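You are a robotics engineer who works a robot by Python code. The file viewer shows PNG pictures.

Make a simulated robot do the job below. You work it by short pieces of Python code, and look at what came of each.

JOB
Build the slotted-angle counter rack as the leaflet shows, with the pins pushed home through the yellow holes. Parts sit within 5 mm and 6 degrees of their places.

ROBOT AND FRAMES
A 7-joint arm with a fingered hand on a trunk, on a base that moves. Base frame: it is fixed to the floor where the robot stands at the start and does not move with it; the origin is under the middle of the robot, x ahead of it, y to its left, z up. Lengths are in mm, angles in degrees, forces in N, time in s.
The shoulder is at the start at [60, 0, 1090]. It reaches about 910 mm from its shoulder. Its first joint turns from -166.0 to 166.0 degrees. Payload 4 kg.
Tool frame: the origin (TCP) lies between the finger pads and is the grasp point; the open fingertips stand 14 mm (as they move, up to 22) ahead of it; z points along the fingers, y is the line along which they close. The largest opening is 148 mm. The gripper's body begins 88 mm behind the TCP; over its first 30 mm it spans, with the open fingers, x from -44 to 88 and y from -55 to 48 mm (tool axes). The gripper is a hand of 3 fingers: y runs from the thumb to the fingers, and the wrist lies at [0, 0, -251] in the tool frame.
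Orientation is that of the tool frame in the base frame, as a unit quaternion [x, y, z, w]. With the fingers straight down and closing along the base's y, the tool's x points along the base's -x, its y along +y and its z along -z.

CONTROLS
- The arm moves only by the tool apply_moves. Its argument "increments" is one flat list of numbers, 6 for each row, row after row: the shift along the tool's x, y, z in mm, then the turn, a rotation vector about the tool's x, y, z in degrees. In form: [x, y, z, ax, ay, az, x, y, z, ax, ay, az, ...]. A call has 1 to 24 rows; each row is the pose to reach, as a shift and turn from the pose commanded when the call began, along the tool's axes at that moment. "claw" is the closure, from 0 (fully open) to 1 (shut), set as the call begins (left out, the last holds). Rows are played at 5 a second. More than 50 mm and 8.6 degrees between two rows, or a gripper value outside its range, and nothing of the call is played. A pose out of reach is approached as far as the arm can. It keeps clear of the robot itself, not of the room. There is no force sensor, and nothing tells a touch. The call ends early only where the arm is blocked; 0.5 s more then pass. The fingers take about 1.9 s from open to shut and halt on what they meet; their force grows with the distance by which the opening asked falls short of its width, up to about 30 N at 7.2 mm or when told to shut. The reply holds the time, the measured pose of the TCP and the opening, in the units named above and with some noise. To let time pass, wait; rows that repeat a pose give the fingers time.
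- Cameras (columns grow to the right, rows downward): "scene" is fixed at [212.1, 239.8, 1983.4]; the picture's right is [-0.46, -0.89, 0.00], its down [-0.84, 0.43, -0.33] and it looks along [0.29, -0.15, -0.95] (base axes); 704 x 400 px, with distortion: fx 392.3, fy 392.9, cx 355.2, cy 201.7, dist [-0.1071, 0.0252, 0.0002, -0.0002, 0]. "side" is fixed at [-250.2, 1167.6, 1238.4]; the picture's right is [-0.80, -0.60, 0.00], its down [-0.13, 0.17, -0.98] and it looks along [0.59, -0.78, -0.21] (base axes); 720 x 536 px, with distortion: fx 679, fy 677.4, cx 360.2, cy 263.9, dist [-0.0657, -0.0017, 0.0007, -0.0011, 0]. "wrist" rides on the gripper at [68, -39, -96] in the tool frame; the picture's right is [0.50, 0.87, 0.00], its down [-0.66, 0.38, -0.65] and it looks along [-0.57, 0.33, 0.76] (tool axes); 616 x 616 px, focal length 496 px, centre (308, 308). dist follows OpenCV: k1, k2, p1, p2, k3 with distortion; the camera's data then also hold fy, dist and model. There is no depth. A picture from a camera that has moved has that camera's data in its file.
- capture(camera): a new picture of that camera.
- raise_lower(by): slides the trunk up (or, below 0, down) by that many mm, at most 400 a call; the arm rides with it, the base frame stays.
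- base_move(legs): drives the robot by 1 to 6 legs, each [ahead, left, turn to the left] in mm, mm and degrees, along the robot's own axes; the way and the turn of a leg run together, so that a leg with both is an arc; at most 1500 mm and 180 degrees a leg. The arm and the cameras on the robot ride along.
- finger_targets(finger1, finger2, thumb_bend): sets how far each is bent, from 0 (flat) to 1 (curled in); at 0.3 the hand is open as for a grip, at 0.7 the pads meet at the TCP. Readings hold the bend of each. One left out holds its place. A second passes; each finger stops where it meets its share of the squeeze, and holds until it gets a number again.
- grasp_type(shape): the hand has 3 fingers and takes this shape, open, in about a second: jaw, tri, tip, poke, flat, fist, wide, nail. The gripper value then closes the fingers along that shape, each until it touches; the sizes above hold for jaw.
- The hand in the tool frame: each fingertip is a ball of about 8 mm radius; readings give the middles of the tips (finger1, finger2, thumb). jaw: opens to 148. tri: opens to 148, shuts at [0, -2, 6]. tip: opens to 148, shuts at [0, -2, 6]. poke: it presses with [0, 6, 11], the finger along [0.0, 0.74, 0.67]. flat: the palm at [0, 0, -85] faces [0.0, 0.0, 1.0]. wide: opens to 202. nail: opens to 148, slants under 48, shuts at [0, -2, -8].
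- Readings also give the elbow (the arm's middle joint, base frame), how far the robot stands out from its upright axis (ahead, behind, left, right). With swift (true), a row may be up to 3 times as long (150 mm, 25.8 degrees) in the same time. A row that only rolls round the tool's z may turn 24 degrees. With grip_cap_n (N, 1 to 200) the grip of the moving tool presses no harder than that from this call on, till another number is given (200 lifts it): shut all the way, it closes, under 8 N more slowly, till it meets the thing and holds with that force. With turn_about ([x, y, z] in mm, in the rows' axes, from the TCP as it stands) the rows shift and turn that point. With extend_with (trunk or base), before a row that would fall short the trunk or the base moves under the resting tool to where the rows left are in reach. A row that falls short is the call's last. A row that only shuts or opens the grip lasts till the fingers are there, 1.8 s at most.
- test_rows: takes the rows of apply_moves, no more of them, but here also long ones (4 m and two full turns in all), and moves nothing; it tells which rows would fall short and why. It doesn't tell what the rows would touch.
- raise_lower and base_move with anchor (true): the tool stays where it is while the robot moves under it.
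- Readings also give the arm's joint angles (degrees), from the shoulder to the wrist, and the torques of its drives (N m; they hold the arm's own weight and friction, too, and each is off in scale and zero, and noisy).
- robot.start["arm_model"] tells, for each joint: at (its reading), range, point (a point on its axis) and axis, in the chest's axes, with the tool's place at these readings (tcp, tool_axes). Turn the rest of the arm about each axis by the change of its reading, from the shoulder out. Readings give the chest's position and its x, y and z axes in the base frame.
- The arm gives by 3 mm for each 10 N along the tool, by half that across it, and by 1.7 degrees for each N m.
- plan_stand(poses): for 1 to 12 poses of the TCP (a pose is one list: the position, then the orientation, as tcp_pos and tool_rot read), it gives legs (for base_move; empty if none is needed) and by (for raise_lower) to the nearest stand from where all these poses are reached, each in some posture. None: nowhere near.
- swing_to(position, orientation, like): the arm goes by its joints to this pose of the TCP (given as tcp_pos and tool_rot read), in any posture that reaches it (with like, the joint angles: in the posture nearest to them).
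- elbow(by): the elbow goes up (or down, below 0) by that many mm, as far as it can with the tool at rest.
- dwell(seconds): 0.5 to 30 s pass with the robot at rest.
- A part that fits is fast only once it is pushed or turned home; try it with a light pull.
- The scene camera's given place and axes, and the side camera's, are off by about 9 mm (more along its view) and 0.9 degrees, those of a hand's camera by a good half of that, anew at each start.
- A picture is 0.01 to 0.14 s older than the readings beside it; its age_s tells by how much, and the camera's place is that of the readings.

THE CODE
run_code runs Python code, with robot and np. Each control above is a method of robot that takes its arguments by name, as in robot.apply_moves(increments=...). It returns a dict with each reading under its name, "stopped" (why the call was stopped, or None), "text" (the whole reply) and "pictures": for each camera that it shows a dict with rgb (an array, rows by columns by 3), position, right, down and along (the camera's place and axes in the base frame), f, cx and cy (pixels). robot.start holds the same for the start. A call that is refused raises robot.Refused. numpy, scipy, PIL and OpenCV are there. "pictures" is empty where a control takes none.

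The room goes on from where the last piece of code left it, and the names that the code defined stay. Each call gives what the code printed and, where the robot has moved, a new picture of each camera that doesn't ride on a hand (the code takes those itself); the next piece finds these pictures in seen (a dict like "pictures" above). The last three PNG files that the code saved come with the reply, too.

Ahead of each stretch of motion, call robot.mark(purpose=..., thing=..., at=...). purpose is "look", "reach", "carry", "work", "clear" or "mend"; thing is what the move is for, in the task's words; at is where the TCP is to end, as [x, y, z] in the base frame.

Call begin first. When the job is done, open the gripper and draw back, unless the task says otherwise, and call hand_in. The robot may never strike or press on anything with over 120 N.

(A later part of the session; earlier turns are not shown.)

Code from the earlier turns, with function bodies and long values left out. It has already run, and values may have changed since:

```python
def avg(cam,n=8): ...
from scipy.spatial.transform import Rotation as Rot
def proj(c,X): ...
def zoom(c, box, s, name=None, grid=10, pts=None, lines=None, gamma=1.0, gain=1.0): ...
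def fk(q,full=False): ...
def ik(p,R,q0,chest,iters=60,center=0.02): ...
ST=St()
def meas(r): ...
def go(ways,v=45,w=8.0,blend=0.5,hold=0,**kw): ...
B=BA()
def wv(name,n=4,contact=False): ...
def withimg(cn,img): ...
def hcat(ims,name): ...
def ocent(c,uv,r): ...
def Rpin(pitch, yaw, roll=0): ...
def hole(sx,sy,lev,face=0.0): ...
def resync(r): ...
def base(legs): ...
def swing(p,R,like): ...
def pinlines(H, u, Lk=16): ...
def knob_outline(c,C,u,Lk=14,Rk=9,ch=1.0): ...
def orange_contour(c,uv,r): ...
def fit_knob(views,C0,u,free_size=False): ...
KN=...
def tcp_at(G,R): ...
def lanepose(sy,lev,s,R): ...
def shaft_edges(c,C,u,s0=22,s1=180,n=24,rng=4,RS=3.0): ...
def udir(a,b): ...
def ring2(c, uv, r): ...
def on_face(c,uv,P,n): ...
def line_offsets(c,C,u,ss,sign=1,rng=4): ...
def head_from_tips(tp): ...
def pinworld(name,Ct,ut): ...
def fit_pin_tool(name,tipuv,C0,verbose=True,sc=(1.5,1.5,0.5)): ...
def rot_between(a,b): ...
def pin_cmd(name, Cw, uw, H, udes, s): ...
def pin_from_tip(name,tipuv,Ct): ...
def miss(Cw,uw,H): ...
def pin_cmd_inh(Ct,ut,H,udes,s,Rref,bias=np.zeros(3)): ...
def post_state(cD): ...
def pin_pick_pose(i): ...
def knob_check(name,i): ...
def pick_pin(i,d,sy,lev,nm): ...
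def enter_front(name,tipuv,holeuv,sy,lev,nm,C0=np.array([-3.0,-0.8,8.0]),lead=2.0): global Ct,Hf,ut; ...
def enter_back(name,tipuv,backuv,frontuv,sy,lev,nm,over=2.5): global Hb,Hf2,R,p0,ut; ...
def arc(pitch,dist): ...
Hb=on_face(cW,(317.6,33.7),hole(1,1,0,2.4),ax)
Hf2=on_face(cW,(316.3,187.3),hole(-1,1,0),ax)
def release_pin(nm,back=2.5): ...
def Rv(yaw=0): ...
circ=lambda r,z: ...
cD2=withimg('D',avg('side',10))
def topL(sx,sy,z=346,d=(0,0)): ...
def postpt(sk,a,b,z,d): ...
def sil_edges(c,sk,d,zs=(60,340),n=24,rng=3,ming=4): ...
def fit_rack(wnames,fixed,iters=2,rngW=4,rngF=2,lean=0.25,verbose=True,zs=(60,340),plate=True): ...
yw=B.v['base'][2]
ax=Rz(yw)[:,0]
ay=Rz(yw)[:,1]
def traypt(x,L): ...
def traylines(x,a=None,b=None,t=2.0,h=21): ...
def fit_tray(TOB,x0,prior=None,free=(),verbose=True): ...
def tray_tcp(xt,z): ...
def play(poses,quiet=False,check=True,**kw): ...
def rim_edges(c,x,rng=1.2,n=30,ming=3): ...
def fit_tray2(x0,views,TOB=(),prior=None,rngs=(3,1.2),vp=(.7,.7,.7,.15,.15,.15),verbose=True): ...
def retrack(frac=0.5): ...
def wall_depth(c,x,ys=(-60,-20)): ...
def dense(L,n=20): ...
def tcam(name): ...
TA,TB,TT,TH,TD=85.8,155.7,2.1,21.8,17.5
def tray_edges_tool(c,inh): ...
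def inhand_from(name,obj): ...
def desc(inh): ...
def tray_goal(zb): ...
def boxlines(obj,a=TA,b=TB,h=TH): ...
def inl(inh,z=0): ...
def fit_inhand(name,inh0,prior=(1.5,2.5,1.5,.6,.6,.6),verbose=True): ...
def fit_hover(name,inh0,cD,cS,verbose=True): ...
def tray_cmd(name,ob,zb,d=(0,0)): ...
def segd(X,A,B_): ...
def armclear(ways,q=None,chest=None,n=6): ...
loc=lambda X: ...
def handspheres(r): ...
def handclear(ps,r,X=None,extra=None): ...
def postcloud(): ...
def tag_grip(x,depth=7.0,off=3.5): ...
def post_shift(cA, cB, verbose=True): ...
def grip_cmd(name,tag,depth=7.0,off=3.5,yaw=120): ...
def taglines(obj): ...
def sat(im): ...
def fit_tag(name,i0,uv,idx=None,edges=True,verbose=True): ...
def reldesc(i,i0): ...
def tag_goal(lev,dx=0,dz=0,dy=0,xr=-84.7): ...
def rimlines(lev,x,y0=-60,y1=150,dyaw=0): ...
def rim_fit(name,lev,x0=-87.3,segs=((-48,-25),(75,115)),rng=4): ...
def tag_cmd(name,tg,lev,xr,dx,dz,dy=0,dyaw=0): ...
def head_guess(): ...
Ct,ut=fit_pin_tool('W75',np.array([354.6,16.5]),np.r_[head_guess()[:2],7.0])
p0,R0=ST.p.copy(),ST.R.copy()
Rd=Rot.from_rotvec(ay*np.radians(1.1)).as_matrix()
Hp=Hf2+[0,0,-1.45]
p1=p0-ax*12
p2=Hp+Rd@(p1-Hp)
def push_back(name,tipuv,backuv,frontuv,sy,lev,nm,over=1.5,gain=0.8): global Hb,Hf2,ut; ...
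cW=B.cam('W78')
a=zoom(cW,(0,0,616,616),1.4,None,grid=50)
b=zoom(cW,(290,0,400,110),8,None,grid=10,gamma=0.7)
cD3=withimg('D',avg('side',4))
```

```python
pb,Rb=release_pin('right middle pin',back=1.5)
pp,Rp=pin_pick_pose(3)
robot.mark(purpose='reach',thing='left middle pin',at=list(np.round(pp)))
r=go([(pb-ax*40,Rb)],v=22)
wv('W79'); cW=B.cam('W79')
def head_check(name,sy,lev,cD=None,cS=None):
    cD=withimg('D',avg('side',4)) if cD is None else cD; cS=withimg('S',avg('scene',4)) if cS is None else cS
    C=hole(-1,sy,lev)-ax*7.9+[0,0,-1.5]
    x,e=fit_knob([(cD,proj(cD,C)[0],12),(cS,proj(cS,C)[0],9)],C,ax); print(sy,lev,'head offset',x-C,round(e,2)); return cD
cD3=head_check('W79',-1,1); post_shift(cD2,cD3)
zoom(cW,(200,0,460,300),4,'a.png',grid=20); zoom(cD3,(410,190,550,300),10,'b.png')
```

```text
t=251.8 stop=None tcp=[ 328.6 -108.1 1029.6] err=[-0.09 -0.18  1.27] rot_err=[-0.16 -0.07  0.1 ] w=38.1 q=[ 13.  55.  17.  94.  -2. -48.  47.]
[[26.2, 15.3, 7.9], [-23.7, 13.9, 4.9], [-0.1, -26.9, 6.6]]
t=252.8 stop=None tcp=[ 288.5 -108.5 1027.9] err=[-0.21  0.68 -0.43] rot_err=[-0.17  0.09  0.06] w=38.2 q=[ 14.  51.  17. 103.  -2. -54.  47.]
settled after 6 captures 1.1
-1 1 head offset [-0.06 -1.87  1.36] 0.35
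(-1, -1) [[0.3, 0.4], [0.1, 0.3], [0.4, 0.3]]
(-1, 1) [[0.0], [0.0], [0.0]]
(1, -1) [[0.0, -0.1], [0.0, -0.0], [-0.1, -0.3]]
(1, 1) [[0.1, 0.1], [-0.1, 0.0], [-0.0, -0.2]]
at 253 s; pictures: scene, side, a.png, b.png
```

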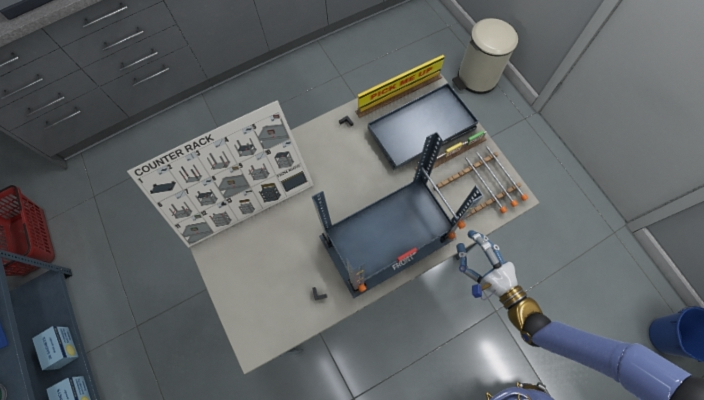

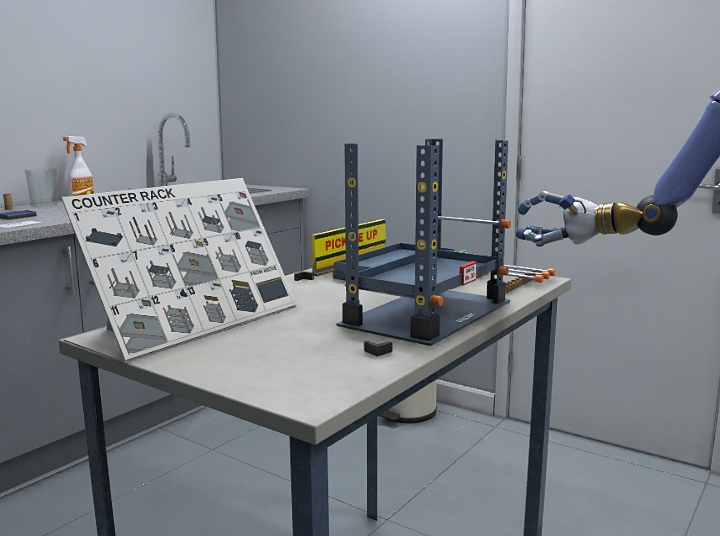

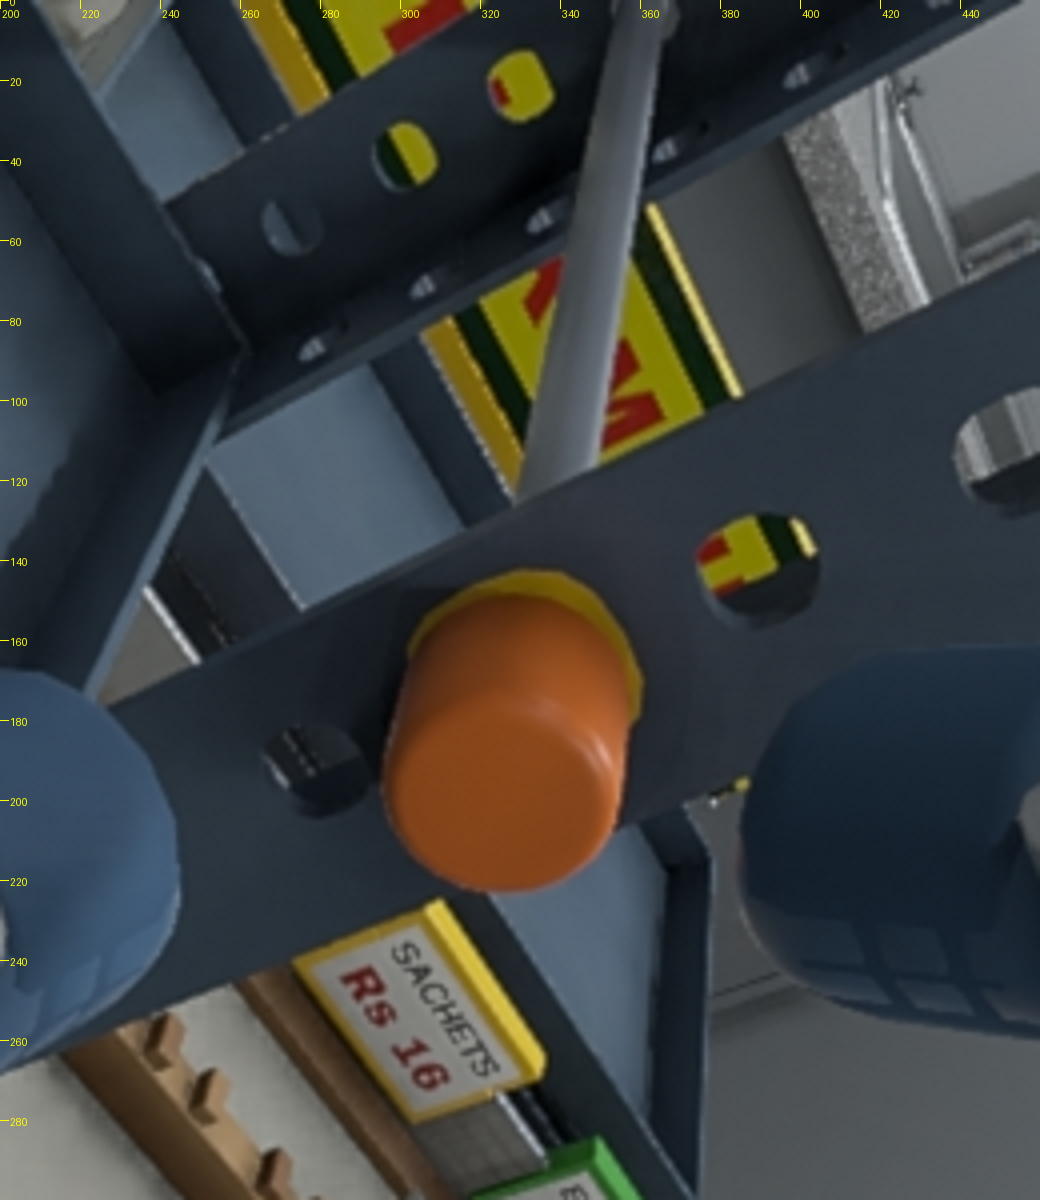

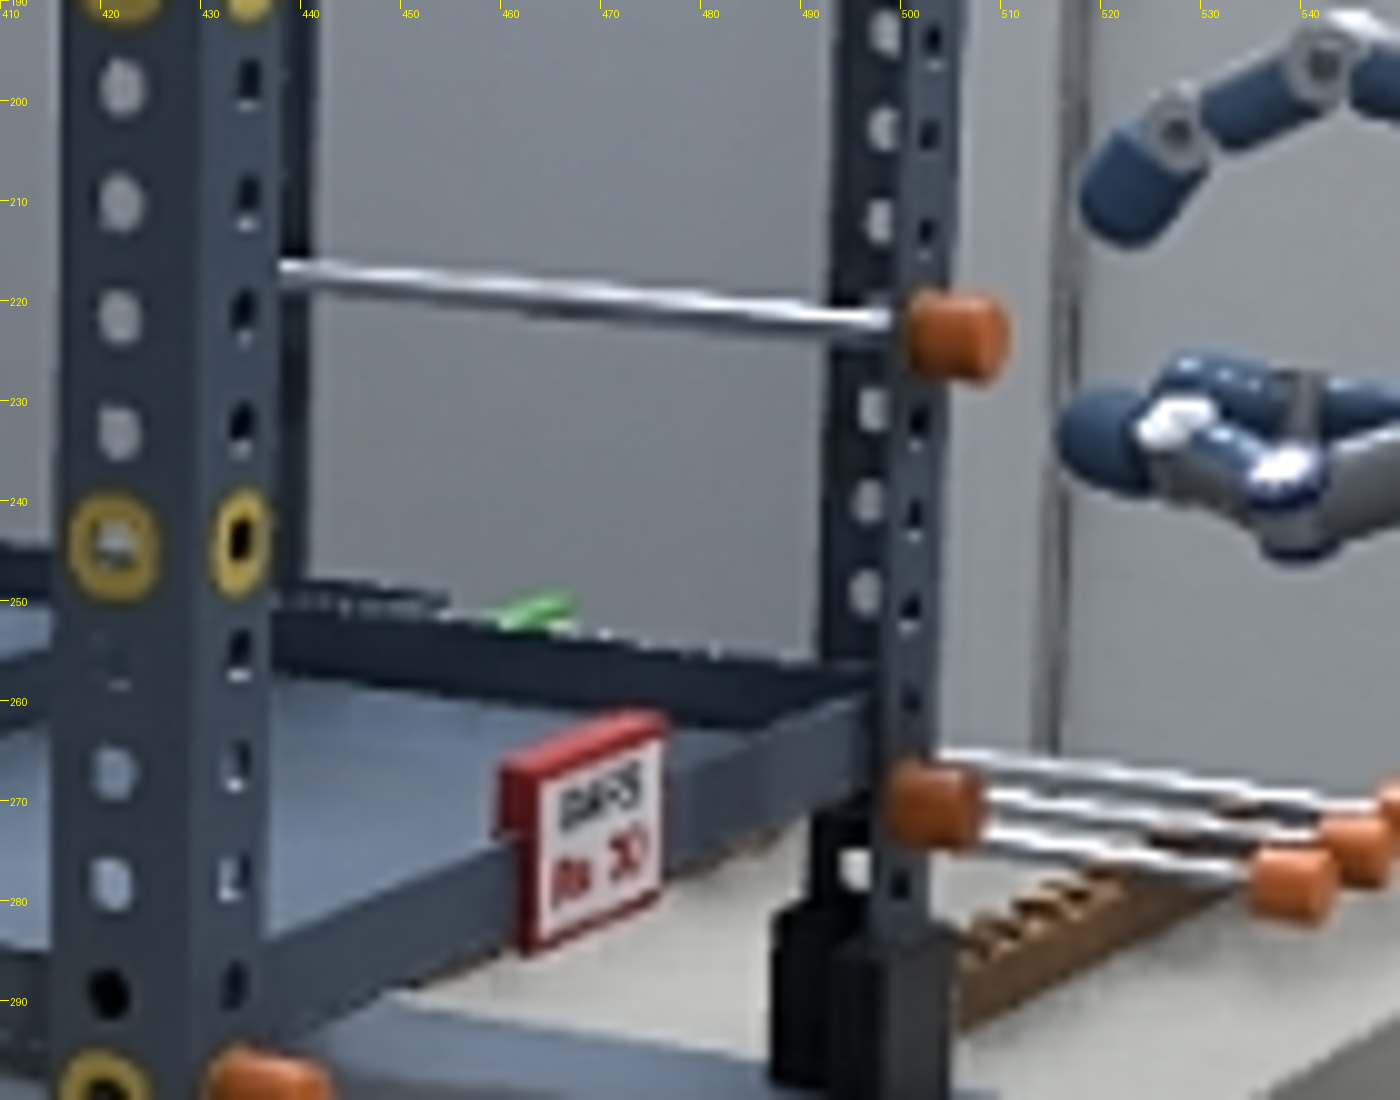

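```python
retrack(0.25)
pre=pp-Rp[:,2]*32+[0,0,2]
r=go([(np.array([272,-200,975.]),Rpin(13,1.7)),(pre+[-22,6,10],Rp),(pre,Rp)],v=40,w=6,blend=0.35,claw=0.845); print(r['fingertips'])
c,d=knob_check('W80',3)
zoom(c,(150,0,470,350),2.5,'c.png',grid=20,pts=np.array([KN[3]]))
assert np.linalg.norm(d)<3
ways=pick_pin(3,d,1,1,'left middle pin')
ways+=[(np.array([104,-200,1027.]),Rpin(8,yw)),(np.array([100,130,1030.]),Rpin(8,yw)),lanepose(1,1,208,Rpin(7,yw))]
print([np.round(w[0]) for w in ways])
r=go(ways,v=45,w=6,blend=0.4); print(r['fingertips'])
wv('W81'); cW=B.cam('W81')
a=zoom(cW,(0,0,616,616),1.4,None,grid=50); b=zoom(cW,(290,0,400,110),8,None,grid=10,gamma=0.7,pts=np.array([hole(-1,1,1)])); hcat([a,b],'a.png')
```

```text
t=254.8 stop=None tcp=[ 300.3 -309.6  886.2] err=[-0.39 -1.79  1.73] rot_err=[ 0.14 -0.12  0.1 ] w=23.4 q=[ 31.  73.  12.  79. -36. -44.  67.]
[[17.3, 10.0, 6.4], [-16.5, 9.2, 6.1], [-0.2, -20.7, 5.6]]
settled after 2 captures 3.3
head offset for the command [-0.08  0.69 -0.99] median res 0.47
t=256.1 stop=None tcp=[ 330.3 -308.1  872.5] err=[-1.07 -1.75 -0.36] rot_err=[ 0.14 -0.12  0.1 ] w=23.3 q=[ 29.  78.  12.  69. -38. -40.  70.]
t=257.0 stop=None tcp=[ 330.5 -308.   872.5] err=[-0.87 -1.65 -0.36] rot_err=[ 0.14 -0.12  0.1 ] w=12.7 q=[ 29.  78.  12.  69. -38. -40.  70.]
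[[11.0, 5.9, 5.6], [-13.2, 7.9, 5.9], [-0.7, -14.7, 6.4]]
[array([ 331., -306.,  883.]), array([ 316., -306.,  917.]), array([ 135., -285.,  995.]), array([ 104., -200., 1027.]), array([ 100.,  130., 1030.]), array([ 115.,  173., 1027.])]
t=260.9 stop=None tcp=[ 112.7  172.4 1027.7] err=[-1.83 -0.35  0.35] rot_err=[0.05 0.15 0.15] w=12.8 q=[-10.  56.  40. 118.  32. -89.  26.]
[[9.5, 4.4, 4.4], [-13.0, 7.7, 5.1], [0.6, -12.8, 4.8]]
settled after 2 captures 2.6
at 261 s; pictures: scene, side, c.png, a.png
```

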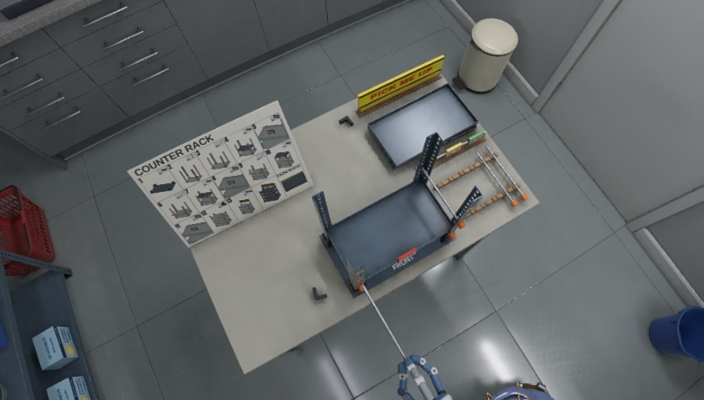

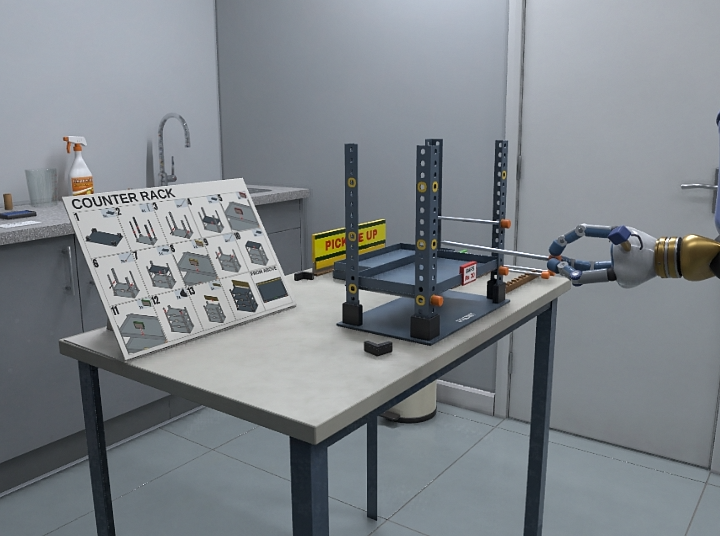

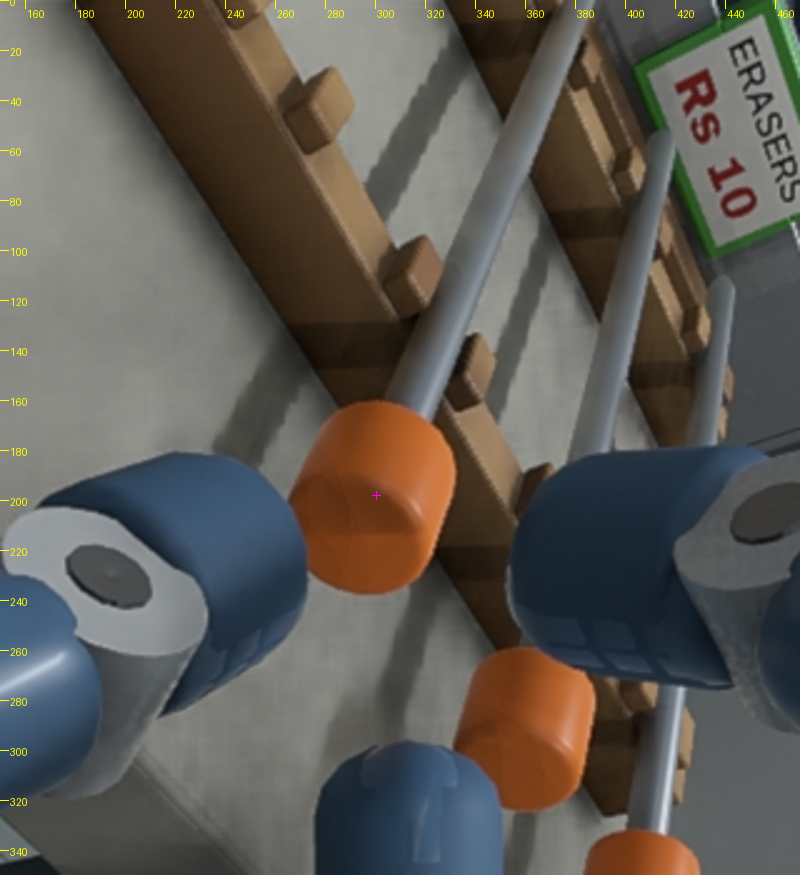

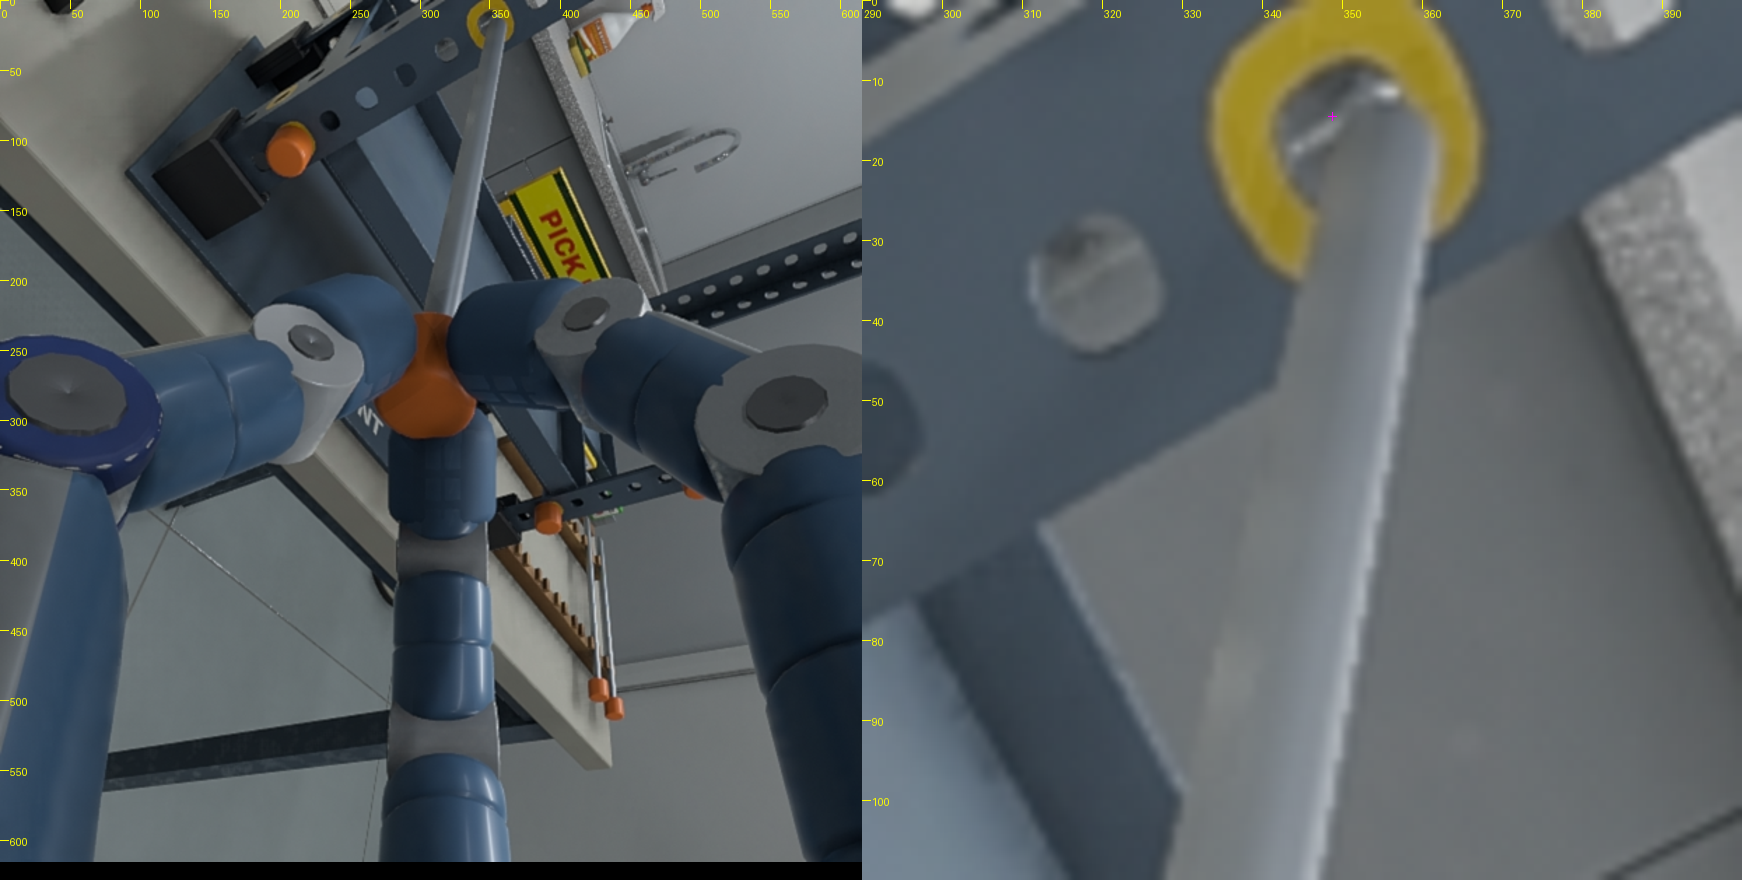

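```python
ok=enter_front('W81',(356.0,13.8),(350.3,17.0),1,1,'left middle pin',C0=head_guess())
wv('W82'); cW=B.cam('W82')
a=zoom(cW,(260,140,370,250),8,None,grid=10,gamma=0.8); b=zoom(cW,(290,0,400,110),8,None,grid=10,gamma=0.7,pts=np.array([hole(1,1,1,2.4)])); hcat([a,b],'a.png')
```

```text
pin in tool: head [-2.99  0.16  7.24] angles [8.57 4.09] R 3.53 n 43 tip res [0.56 0.05]
head [ 120.54  171.17 1024.14] tip [ 323.16  180.48 1032.51] pitch up 2.36 yaw 2.63
hole [ 337.42  178.27 1026.81] model [ 337.38  179.74 1026.62] tip gap 14.2
t=262.2 stop=None tcp=[ 140.2  174.1 1029.1] err=[0.56 0.19 0.64] rot_err=[-0.02 -0.03 -0.  ] w=12.9 q=[-10.  56.  40. 113.  33. -84.  23.]
t=263.9 stop=None tcp=[ 295.2  177.8 1029. ] err=[-0.36 -1.01  0.41] rot_err=[ 0.15 -0.28 -0.1 ] w=13.0 q=[-10.  66.  36.  80.  30. -61.  13.]
[[9.5, 4.4, 4.4], [-13.0, 7.7, 5.1], [-0.8, -15.2, 5.0]]
settled after 4 captures 3.2
at 264 s; pictures: scene, side, a.png
```

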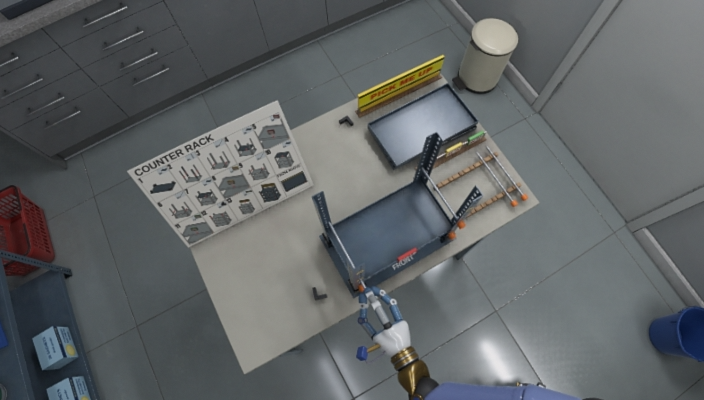

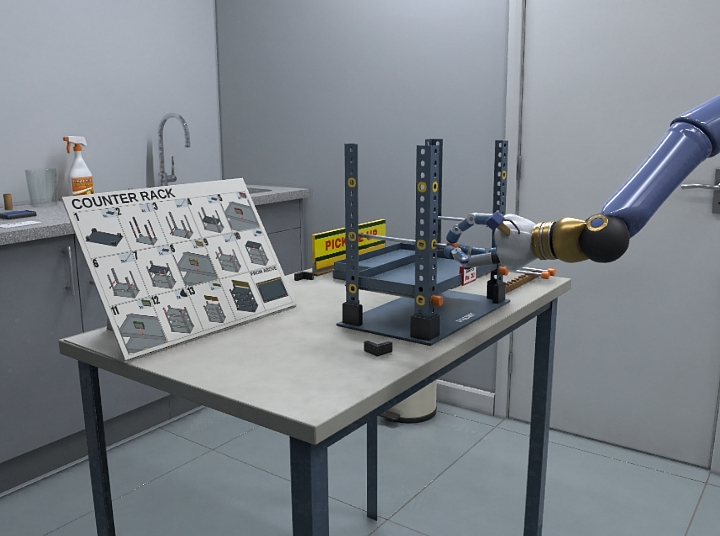

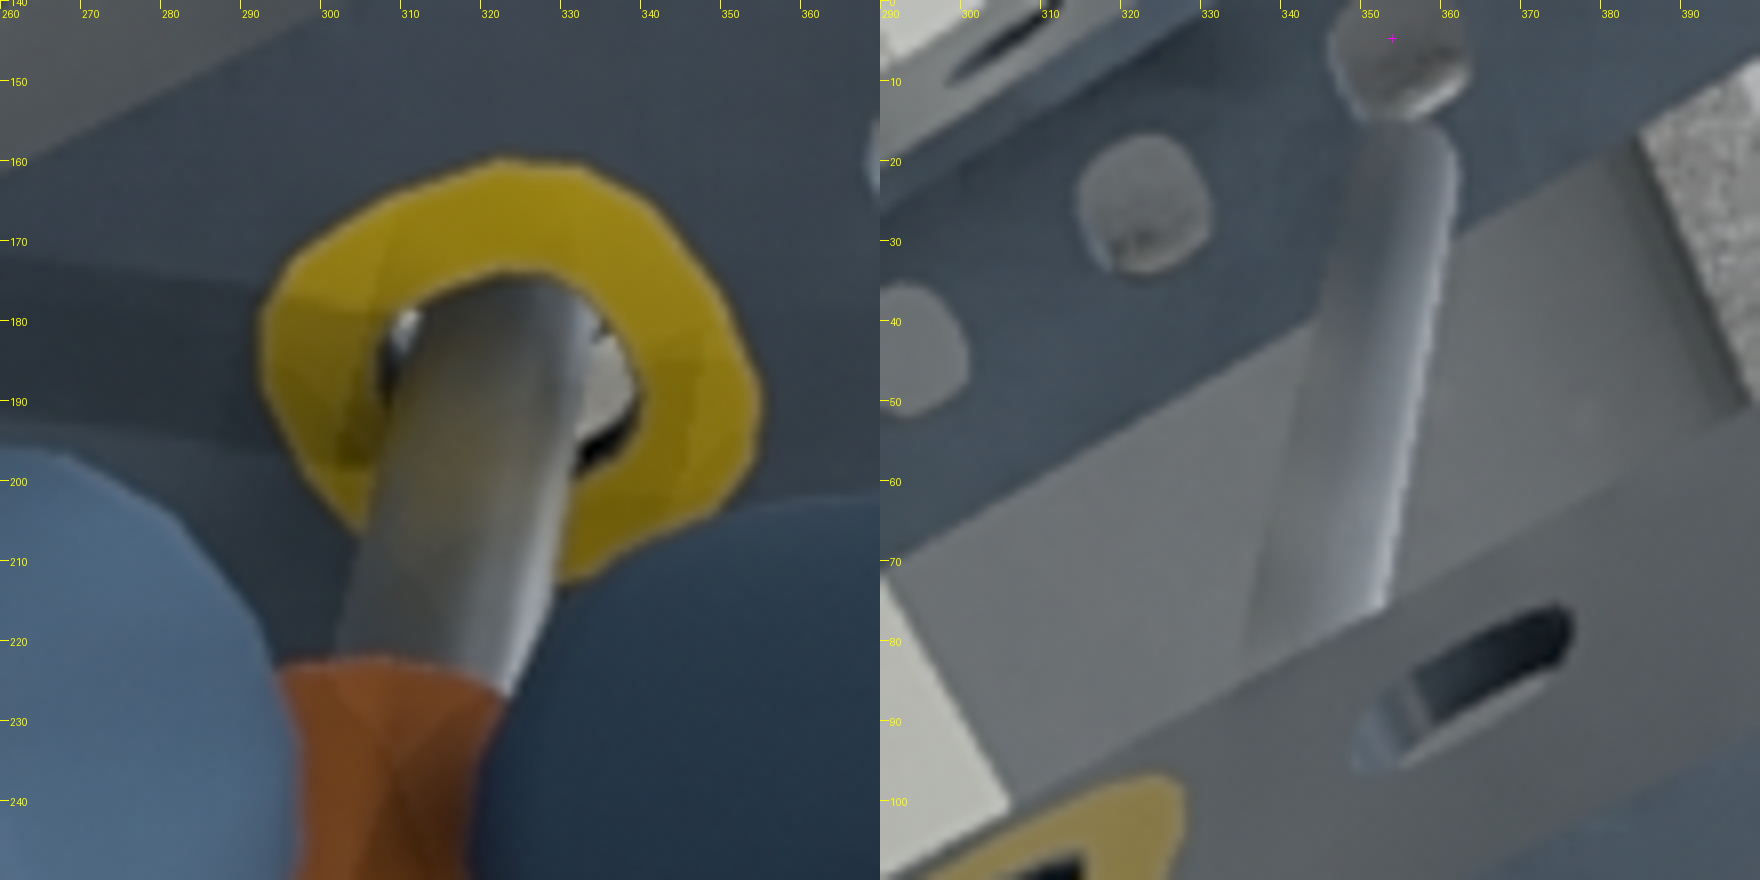

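```python
Ct,ut=fit_pin_tool('W82',np.array([356.0,15.8]),np.r_[head_guess()[:2],7.2])
ok=push_back('W82',(356.0,15.8),(355.0,6.3),(323.8,186.5),1,1,'left middle pin',over=2.0)
wv('W83',contact=True); cW=B.cam('W83')
a=zoom(cW,(0,0,616,616),1.4,None,grid=50); b=zoom(cW,(290,0,400,110),8,None,grid=10,gamma=0.7); hcat([a,b],'a.png')
cD3=withimg('D',avg('side',4)); post_shift(cD2,cD3); zoom(cD3,(330,200,470,270),10,'b.png')
```

```text
pin in tool: head [-2.92 -0.22  7.15] angles [8.34 4.38] R 3.51 n 26 tip res [0.82 0.13]
head [ 302.07  177.14 1025.09] tip [ 505.    182.06 1026.91] pitch up 0.51 yaw 1.39
back [ 515.12  184.45 1026.75] miss [ 0.07 -2.15  0.25] front [ 337.41  178.83 1026.94] miss [ 0.03 -0.83 -1.53] s 27.4
t=265.2 stop=None tcp=[ 314.4  178.6 1027.7] err=[ 0.48 -0.42 -1.05] rot_err=[ 0.2  -0.28 -0.32] w=12.8 q=[-10.  67.  35.  76.  30. -57.  12.]
t=266.3 stop=None tcp=[ 323.5  179.  1029.7] err=[-1.41 -0.4   0.85] rot_err=[ 0.2  -0.28 -0.32] w=13.0 q=[-10.  68.  35.  72.  30. -56.  11.]
[0.01, -31.34, 3.48, -7.39, -1.08, -0.69, -0.03]
settled after 12 captures 1.2
(-1, -1) [[], [0.0, 0.3], [0.1, 0.0]]
(-1, 1) [[-1.3], [-2.6], [-3.3]]
(1, -1) [[-2.7, -0.4], [-2.8, -0.0], [-4.5, -0.3]]
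(1, 1) [[-0.5, -0.3], [-1.4, -1.2], [-1.6, -1.6]]
at 266 s; pictures: scene, side, a.png, b.png
```

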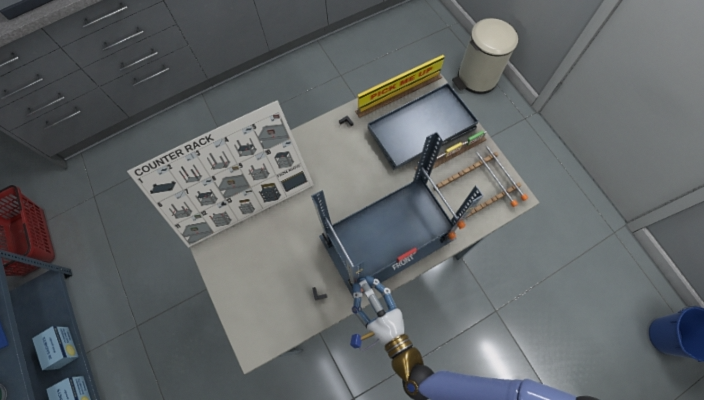

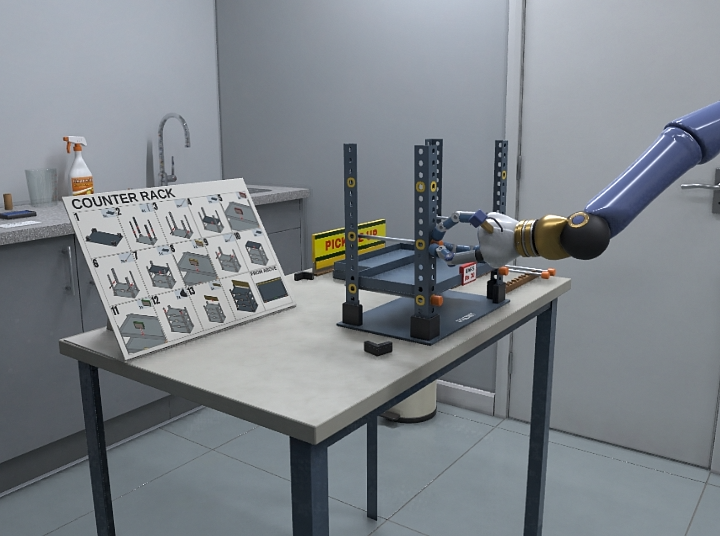

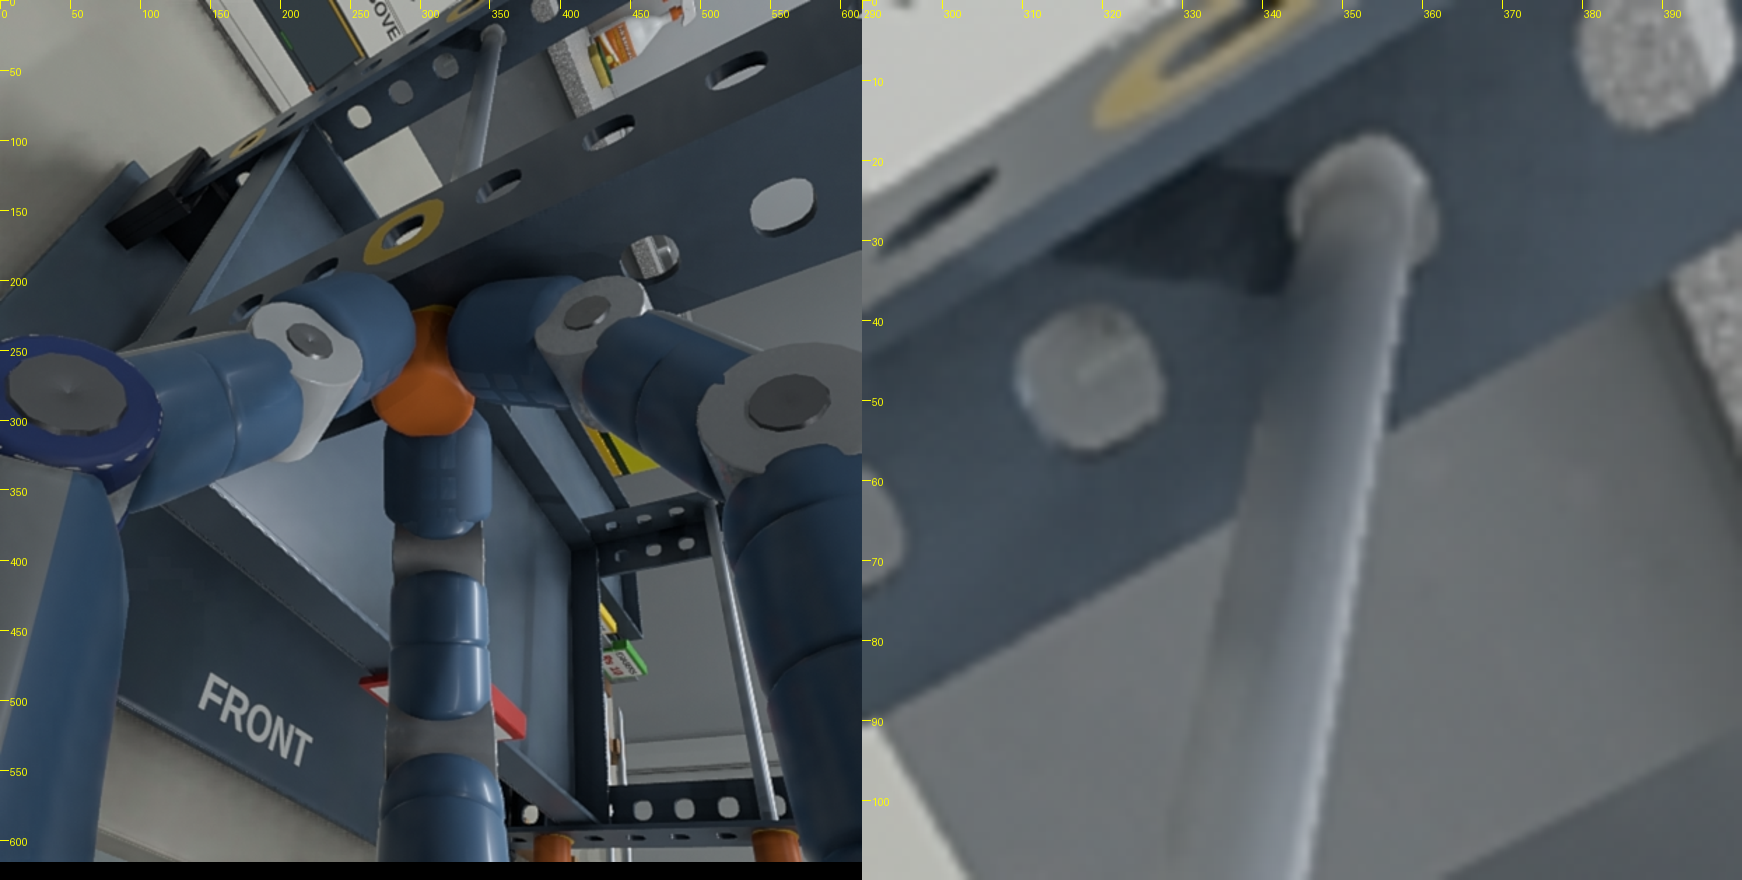

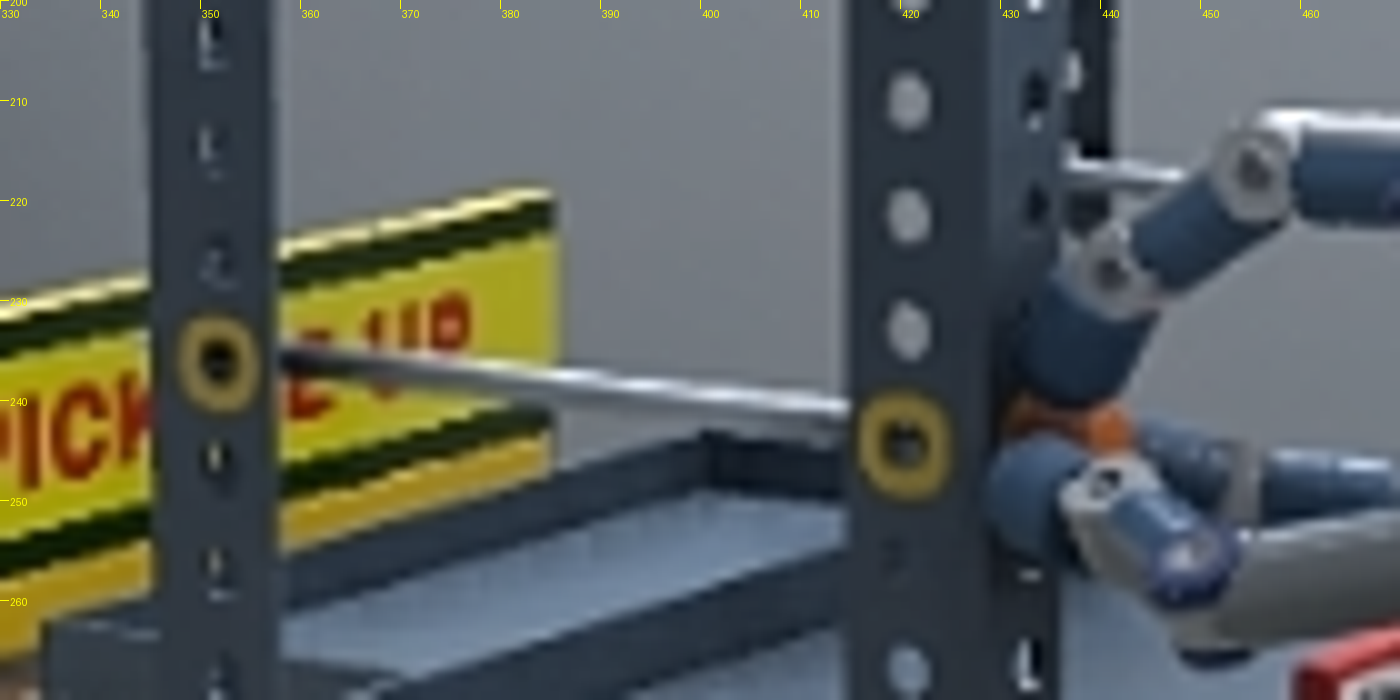

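```python
pb,Rb=release_pin('left middle pin',back=2.0)
r=go([(pb-ax*40,Rb)],v=22)
wv('W84'); cW=B.cam('W84')
cD3=head_check('W84',1,1); post_shift(cD2,cD3)
zoom(cW,(200,0,460,300),4,'a.png',grid=20); zoom(cD3,(330,200,530,320),8,'b.png')
print(r['joint angles'])
```

```text
t=267.8 stop=None tcp=[ 319.5  177.8 1029.7] err=[-0.42 -1.44  0.85] rot_err=[ 0.13 -0.29 -0.06] w=40.4 q=[-10.  68.  35.  74.  30. -56.  11.]
[[24.3, 13.7, 5.8], [-23.3, 14.4, 5.4], [0.0, -26.9, 6.2]]
t=268.8 stop=None tcp=[ 281.6  175.9 1029.5] err=[ 1.66 -2.09  0.65] rot_err=[ 0.05 -0.27  0.03] w=39.7 q=[ -8.  64.  37.  84.  29. -63.  14.]
settled after 2 captures 3.7
1 1 head offset [-1.66  1.53  1.87] 1.29
(-1, -1) [[0.1, -1.6], [0.0, 0.3], [0.1, 0.3]]
(-1, 1) [[0.1], [0.0], [-0.0]]
(1, -1) [[-0.1, -0.1], [0.0, -0.0], [-0.3, -0.1]]
(1, 1) [[0.7, 0.2], [0.0, 0.1], [0.0, 0.0]]
[-8.5, 64.4, 36.6, 84.4, 29.0, -62.9, 13.9]
at 269 s; pictures: scene, side, a.png, b.png
```

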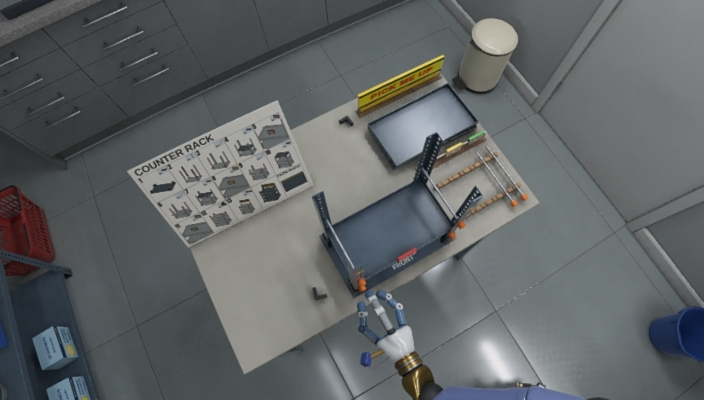

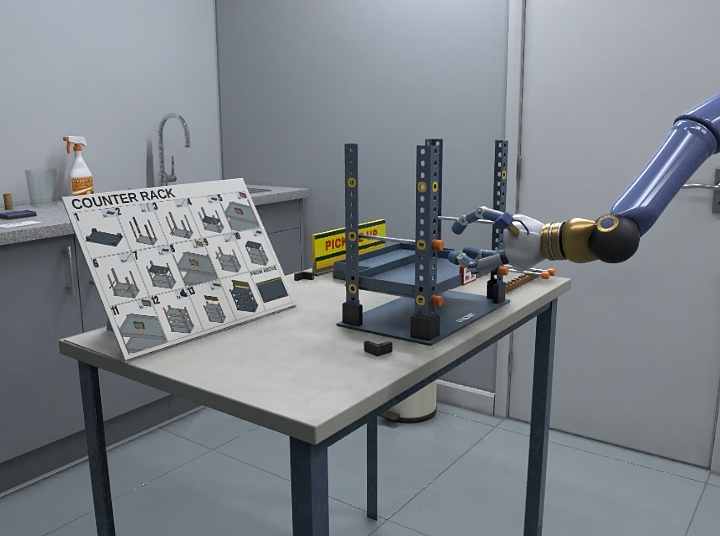

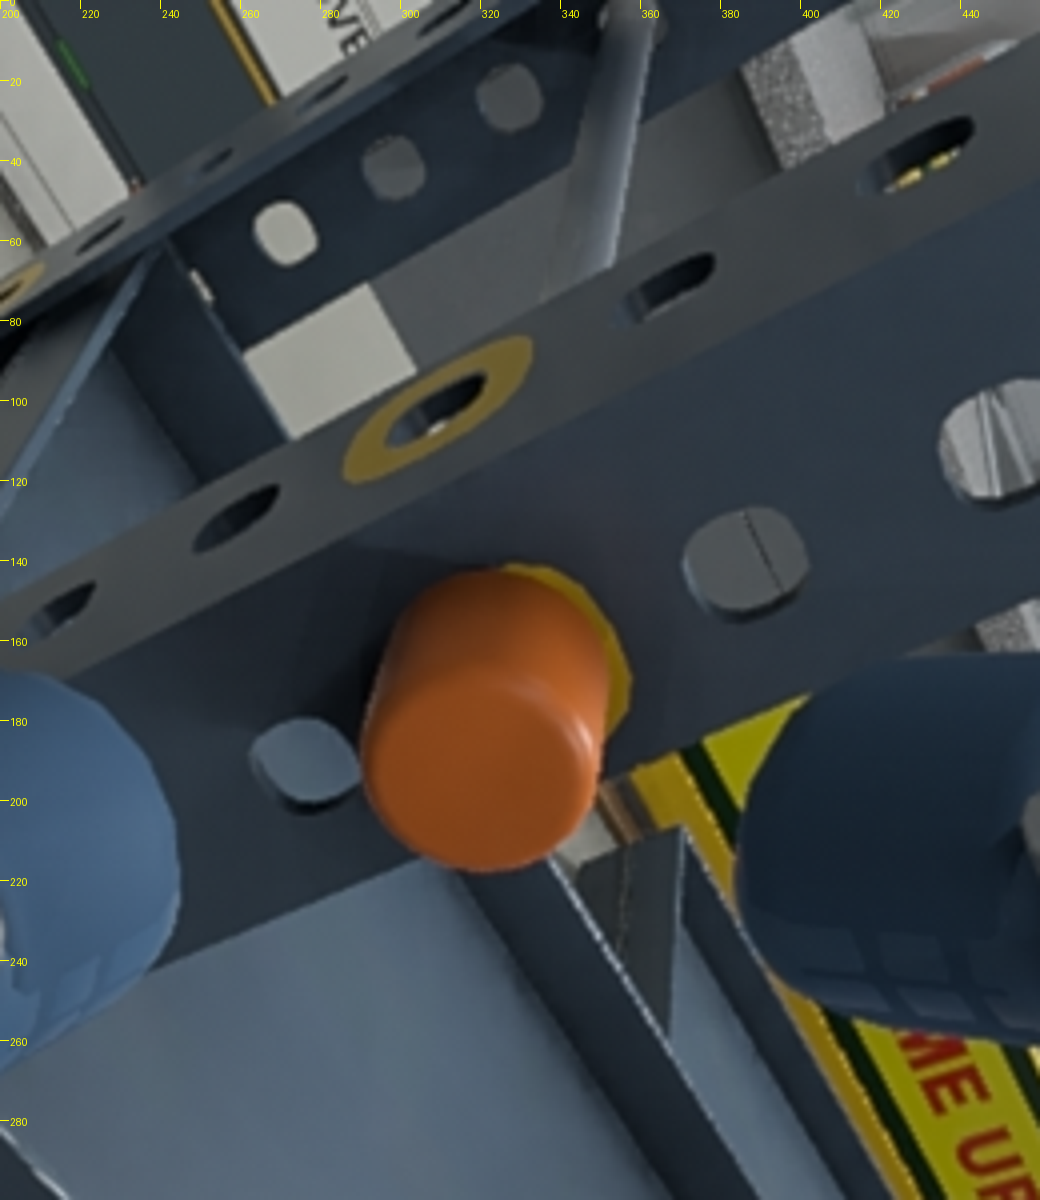

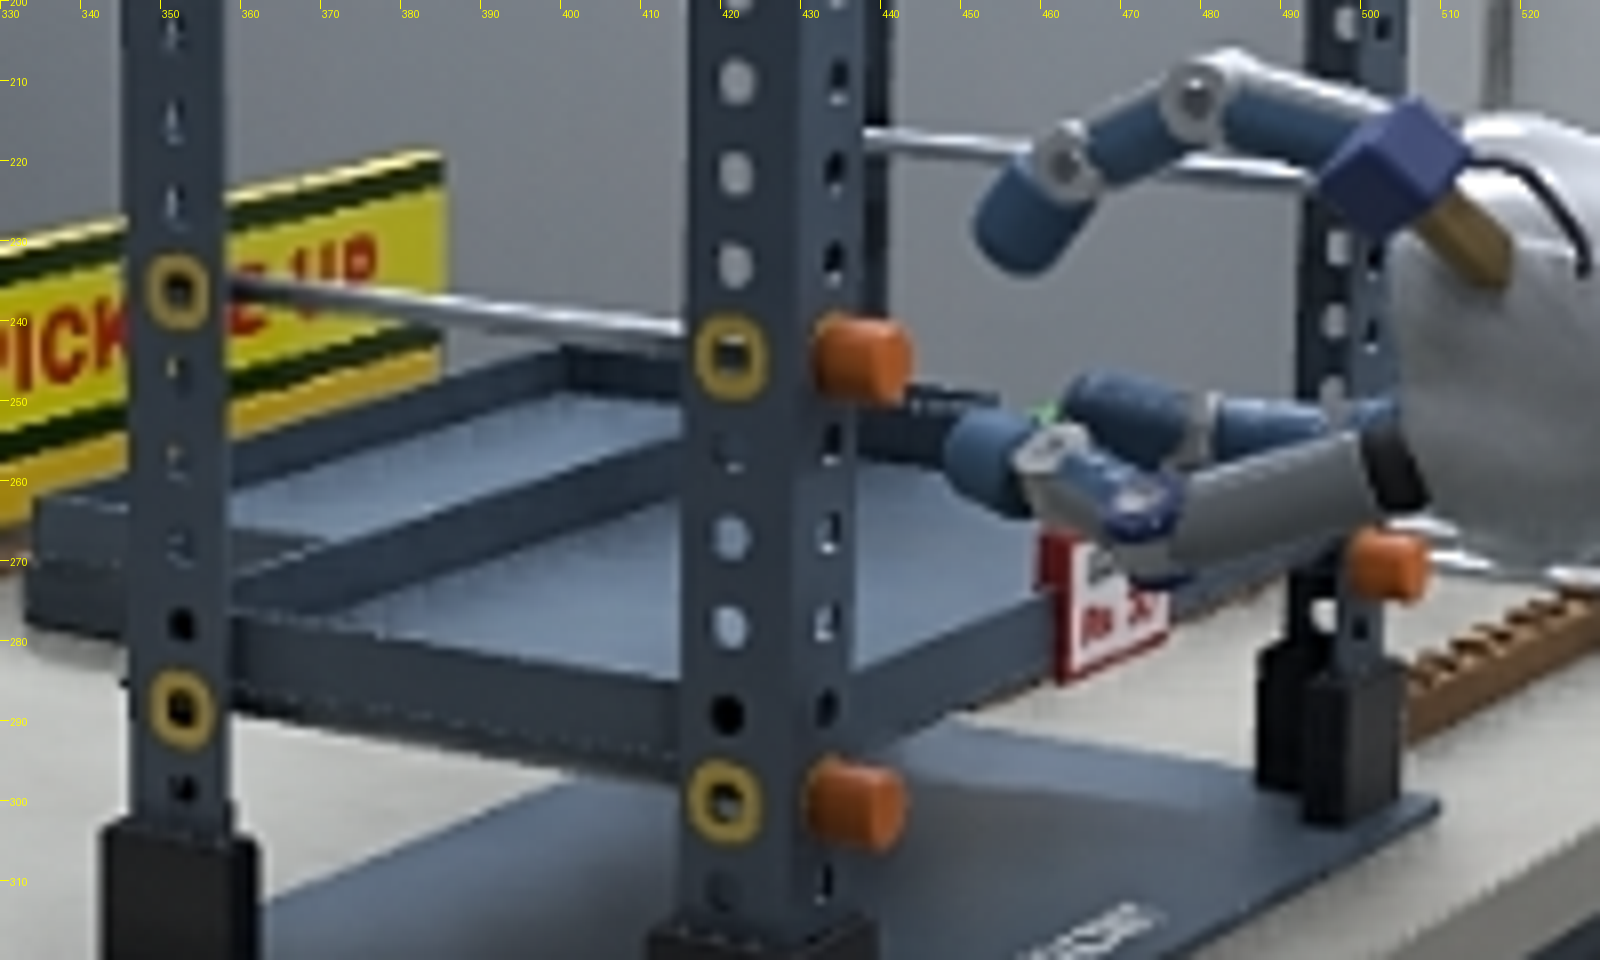

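```python
BT=np.array([30,-225]); ch=np.array(ST.last['chest position']); chT=np.array([*BT,ch[2]])
xy=np.array(ST.last['robot x, y, heading']); dch=np.r_[BT-xy[:2],0]
pv=np.array([615,-205,1236.]); qv,e,er,P=ik(pv,Rv(0),[10,35,25,55,-15,97,5],chT); print(qv,e)
q=np.array(ST.last['joint angles'])
qb=armclear([(np.array([190,120,1060.]),Rpin(22,yw))],q,ch)
def swingpath(q0,q1,ch,r=28,n=15):
    ps=[]
    for s in np.linspace(0,1,n):
        p_,R_=fk(q0+(q1-q0)*s); ps.append((p_+ch,R_))
    print([np.round(p).tolist() for p,_ in ps[::2]]); print(handclear(ps,r)); return ps
_=swingpath(q,qv,ch); _=swingpath(qb,qv,ch)
cS3=withimg('S',avg('scene',6))
x2=np.array([694.5,-242,1.5,894.2,TA,TB,TT])
zoom(cS3,(350,60,500,180),8,'a.png',grid=10,gamma=0.7,lines=[dense(traylines(x2)[0])])
```

```text
[  7.99  32.57  20.07  52.42 -10.72  96.5    7.89] 2.773848179905249e-13
[ 190.  120. 1060.] q [  1.  43.  41. 111.  44. -56.  14.] ik 0.0 axis dist upper/fore [471. 317.] elbow [-166.  -91. 1375.]
[[282.0, 177.0, 1029.0], [311.0, 204.0, 1059.0], [318.0, 212.0, 1085.0], [306.0, 194.0, 1106.0], [281.0, 149.0, 1123.0], [241.0, 79.0, 1146.0], [184.0, -6.0, 1182.0], [108.0, -90.0, 1236.0]]
[(36, 0), (18, 0), (8, 5), (2, 5), (0, 5), (0, 5), (7, 5), (19, 5), (35, 0), (60, 0), (97, 0), (126, 8), (136, 8), (169, 8), (215, 6)]
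[[190.0, 120.0, 1060.0], [224.0, 162.0, 1083.0], [238.0, 183.0, 1108.0], [236.0, 177.0, 1128.0], [223.0, 141.0, 1143.0], [199.0, 77.0, 1160.0], [162.0, -5.0, 1189.0], [108.0, -90.0, 1236.0]]
[(130, 0), (105, 0), (88, 0), (78, 0), (73, 0), (73, 0), (76, 0), (82, 0), (92, 0), (107, 0), (133, 0), (151, 8), (156, 8), (179, 8), (215, 6)]
at 269 s; pictures: a.png
```

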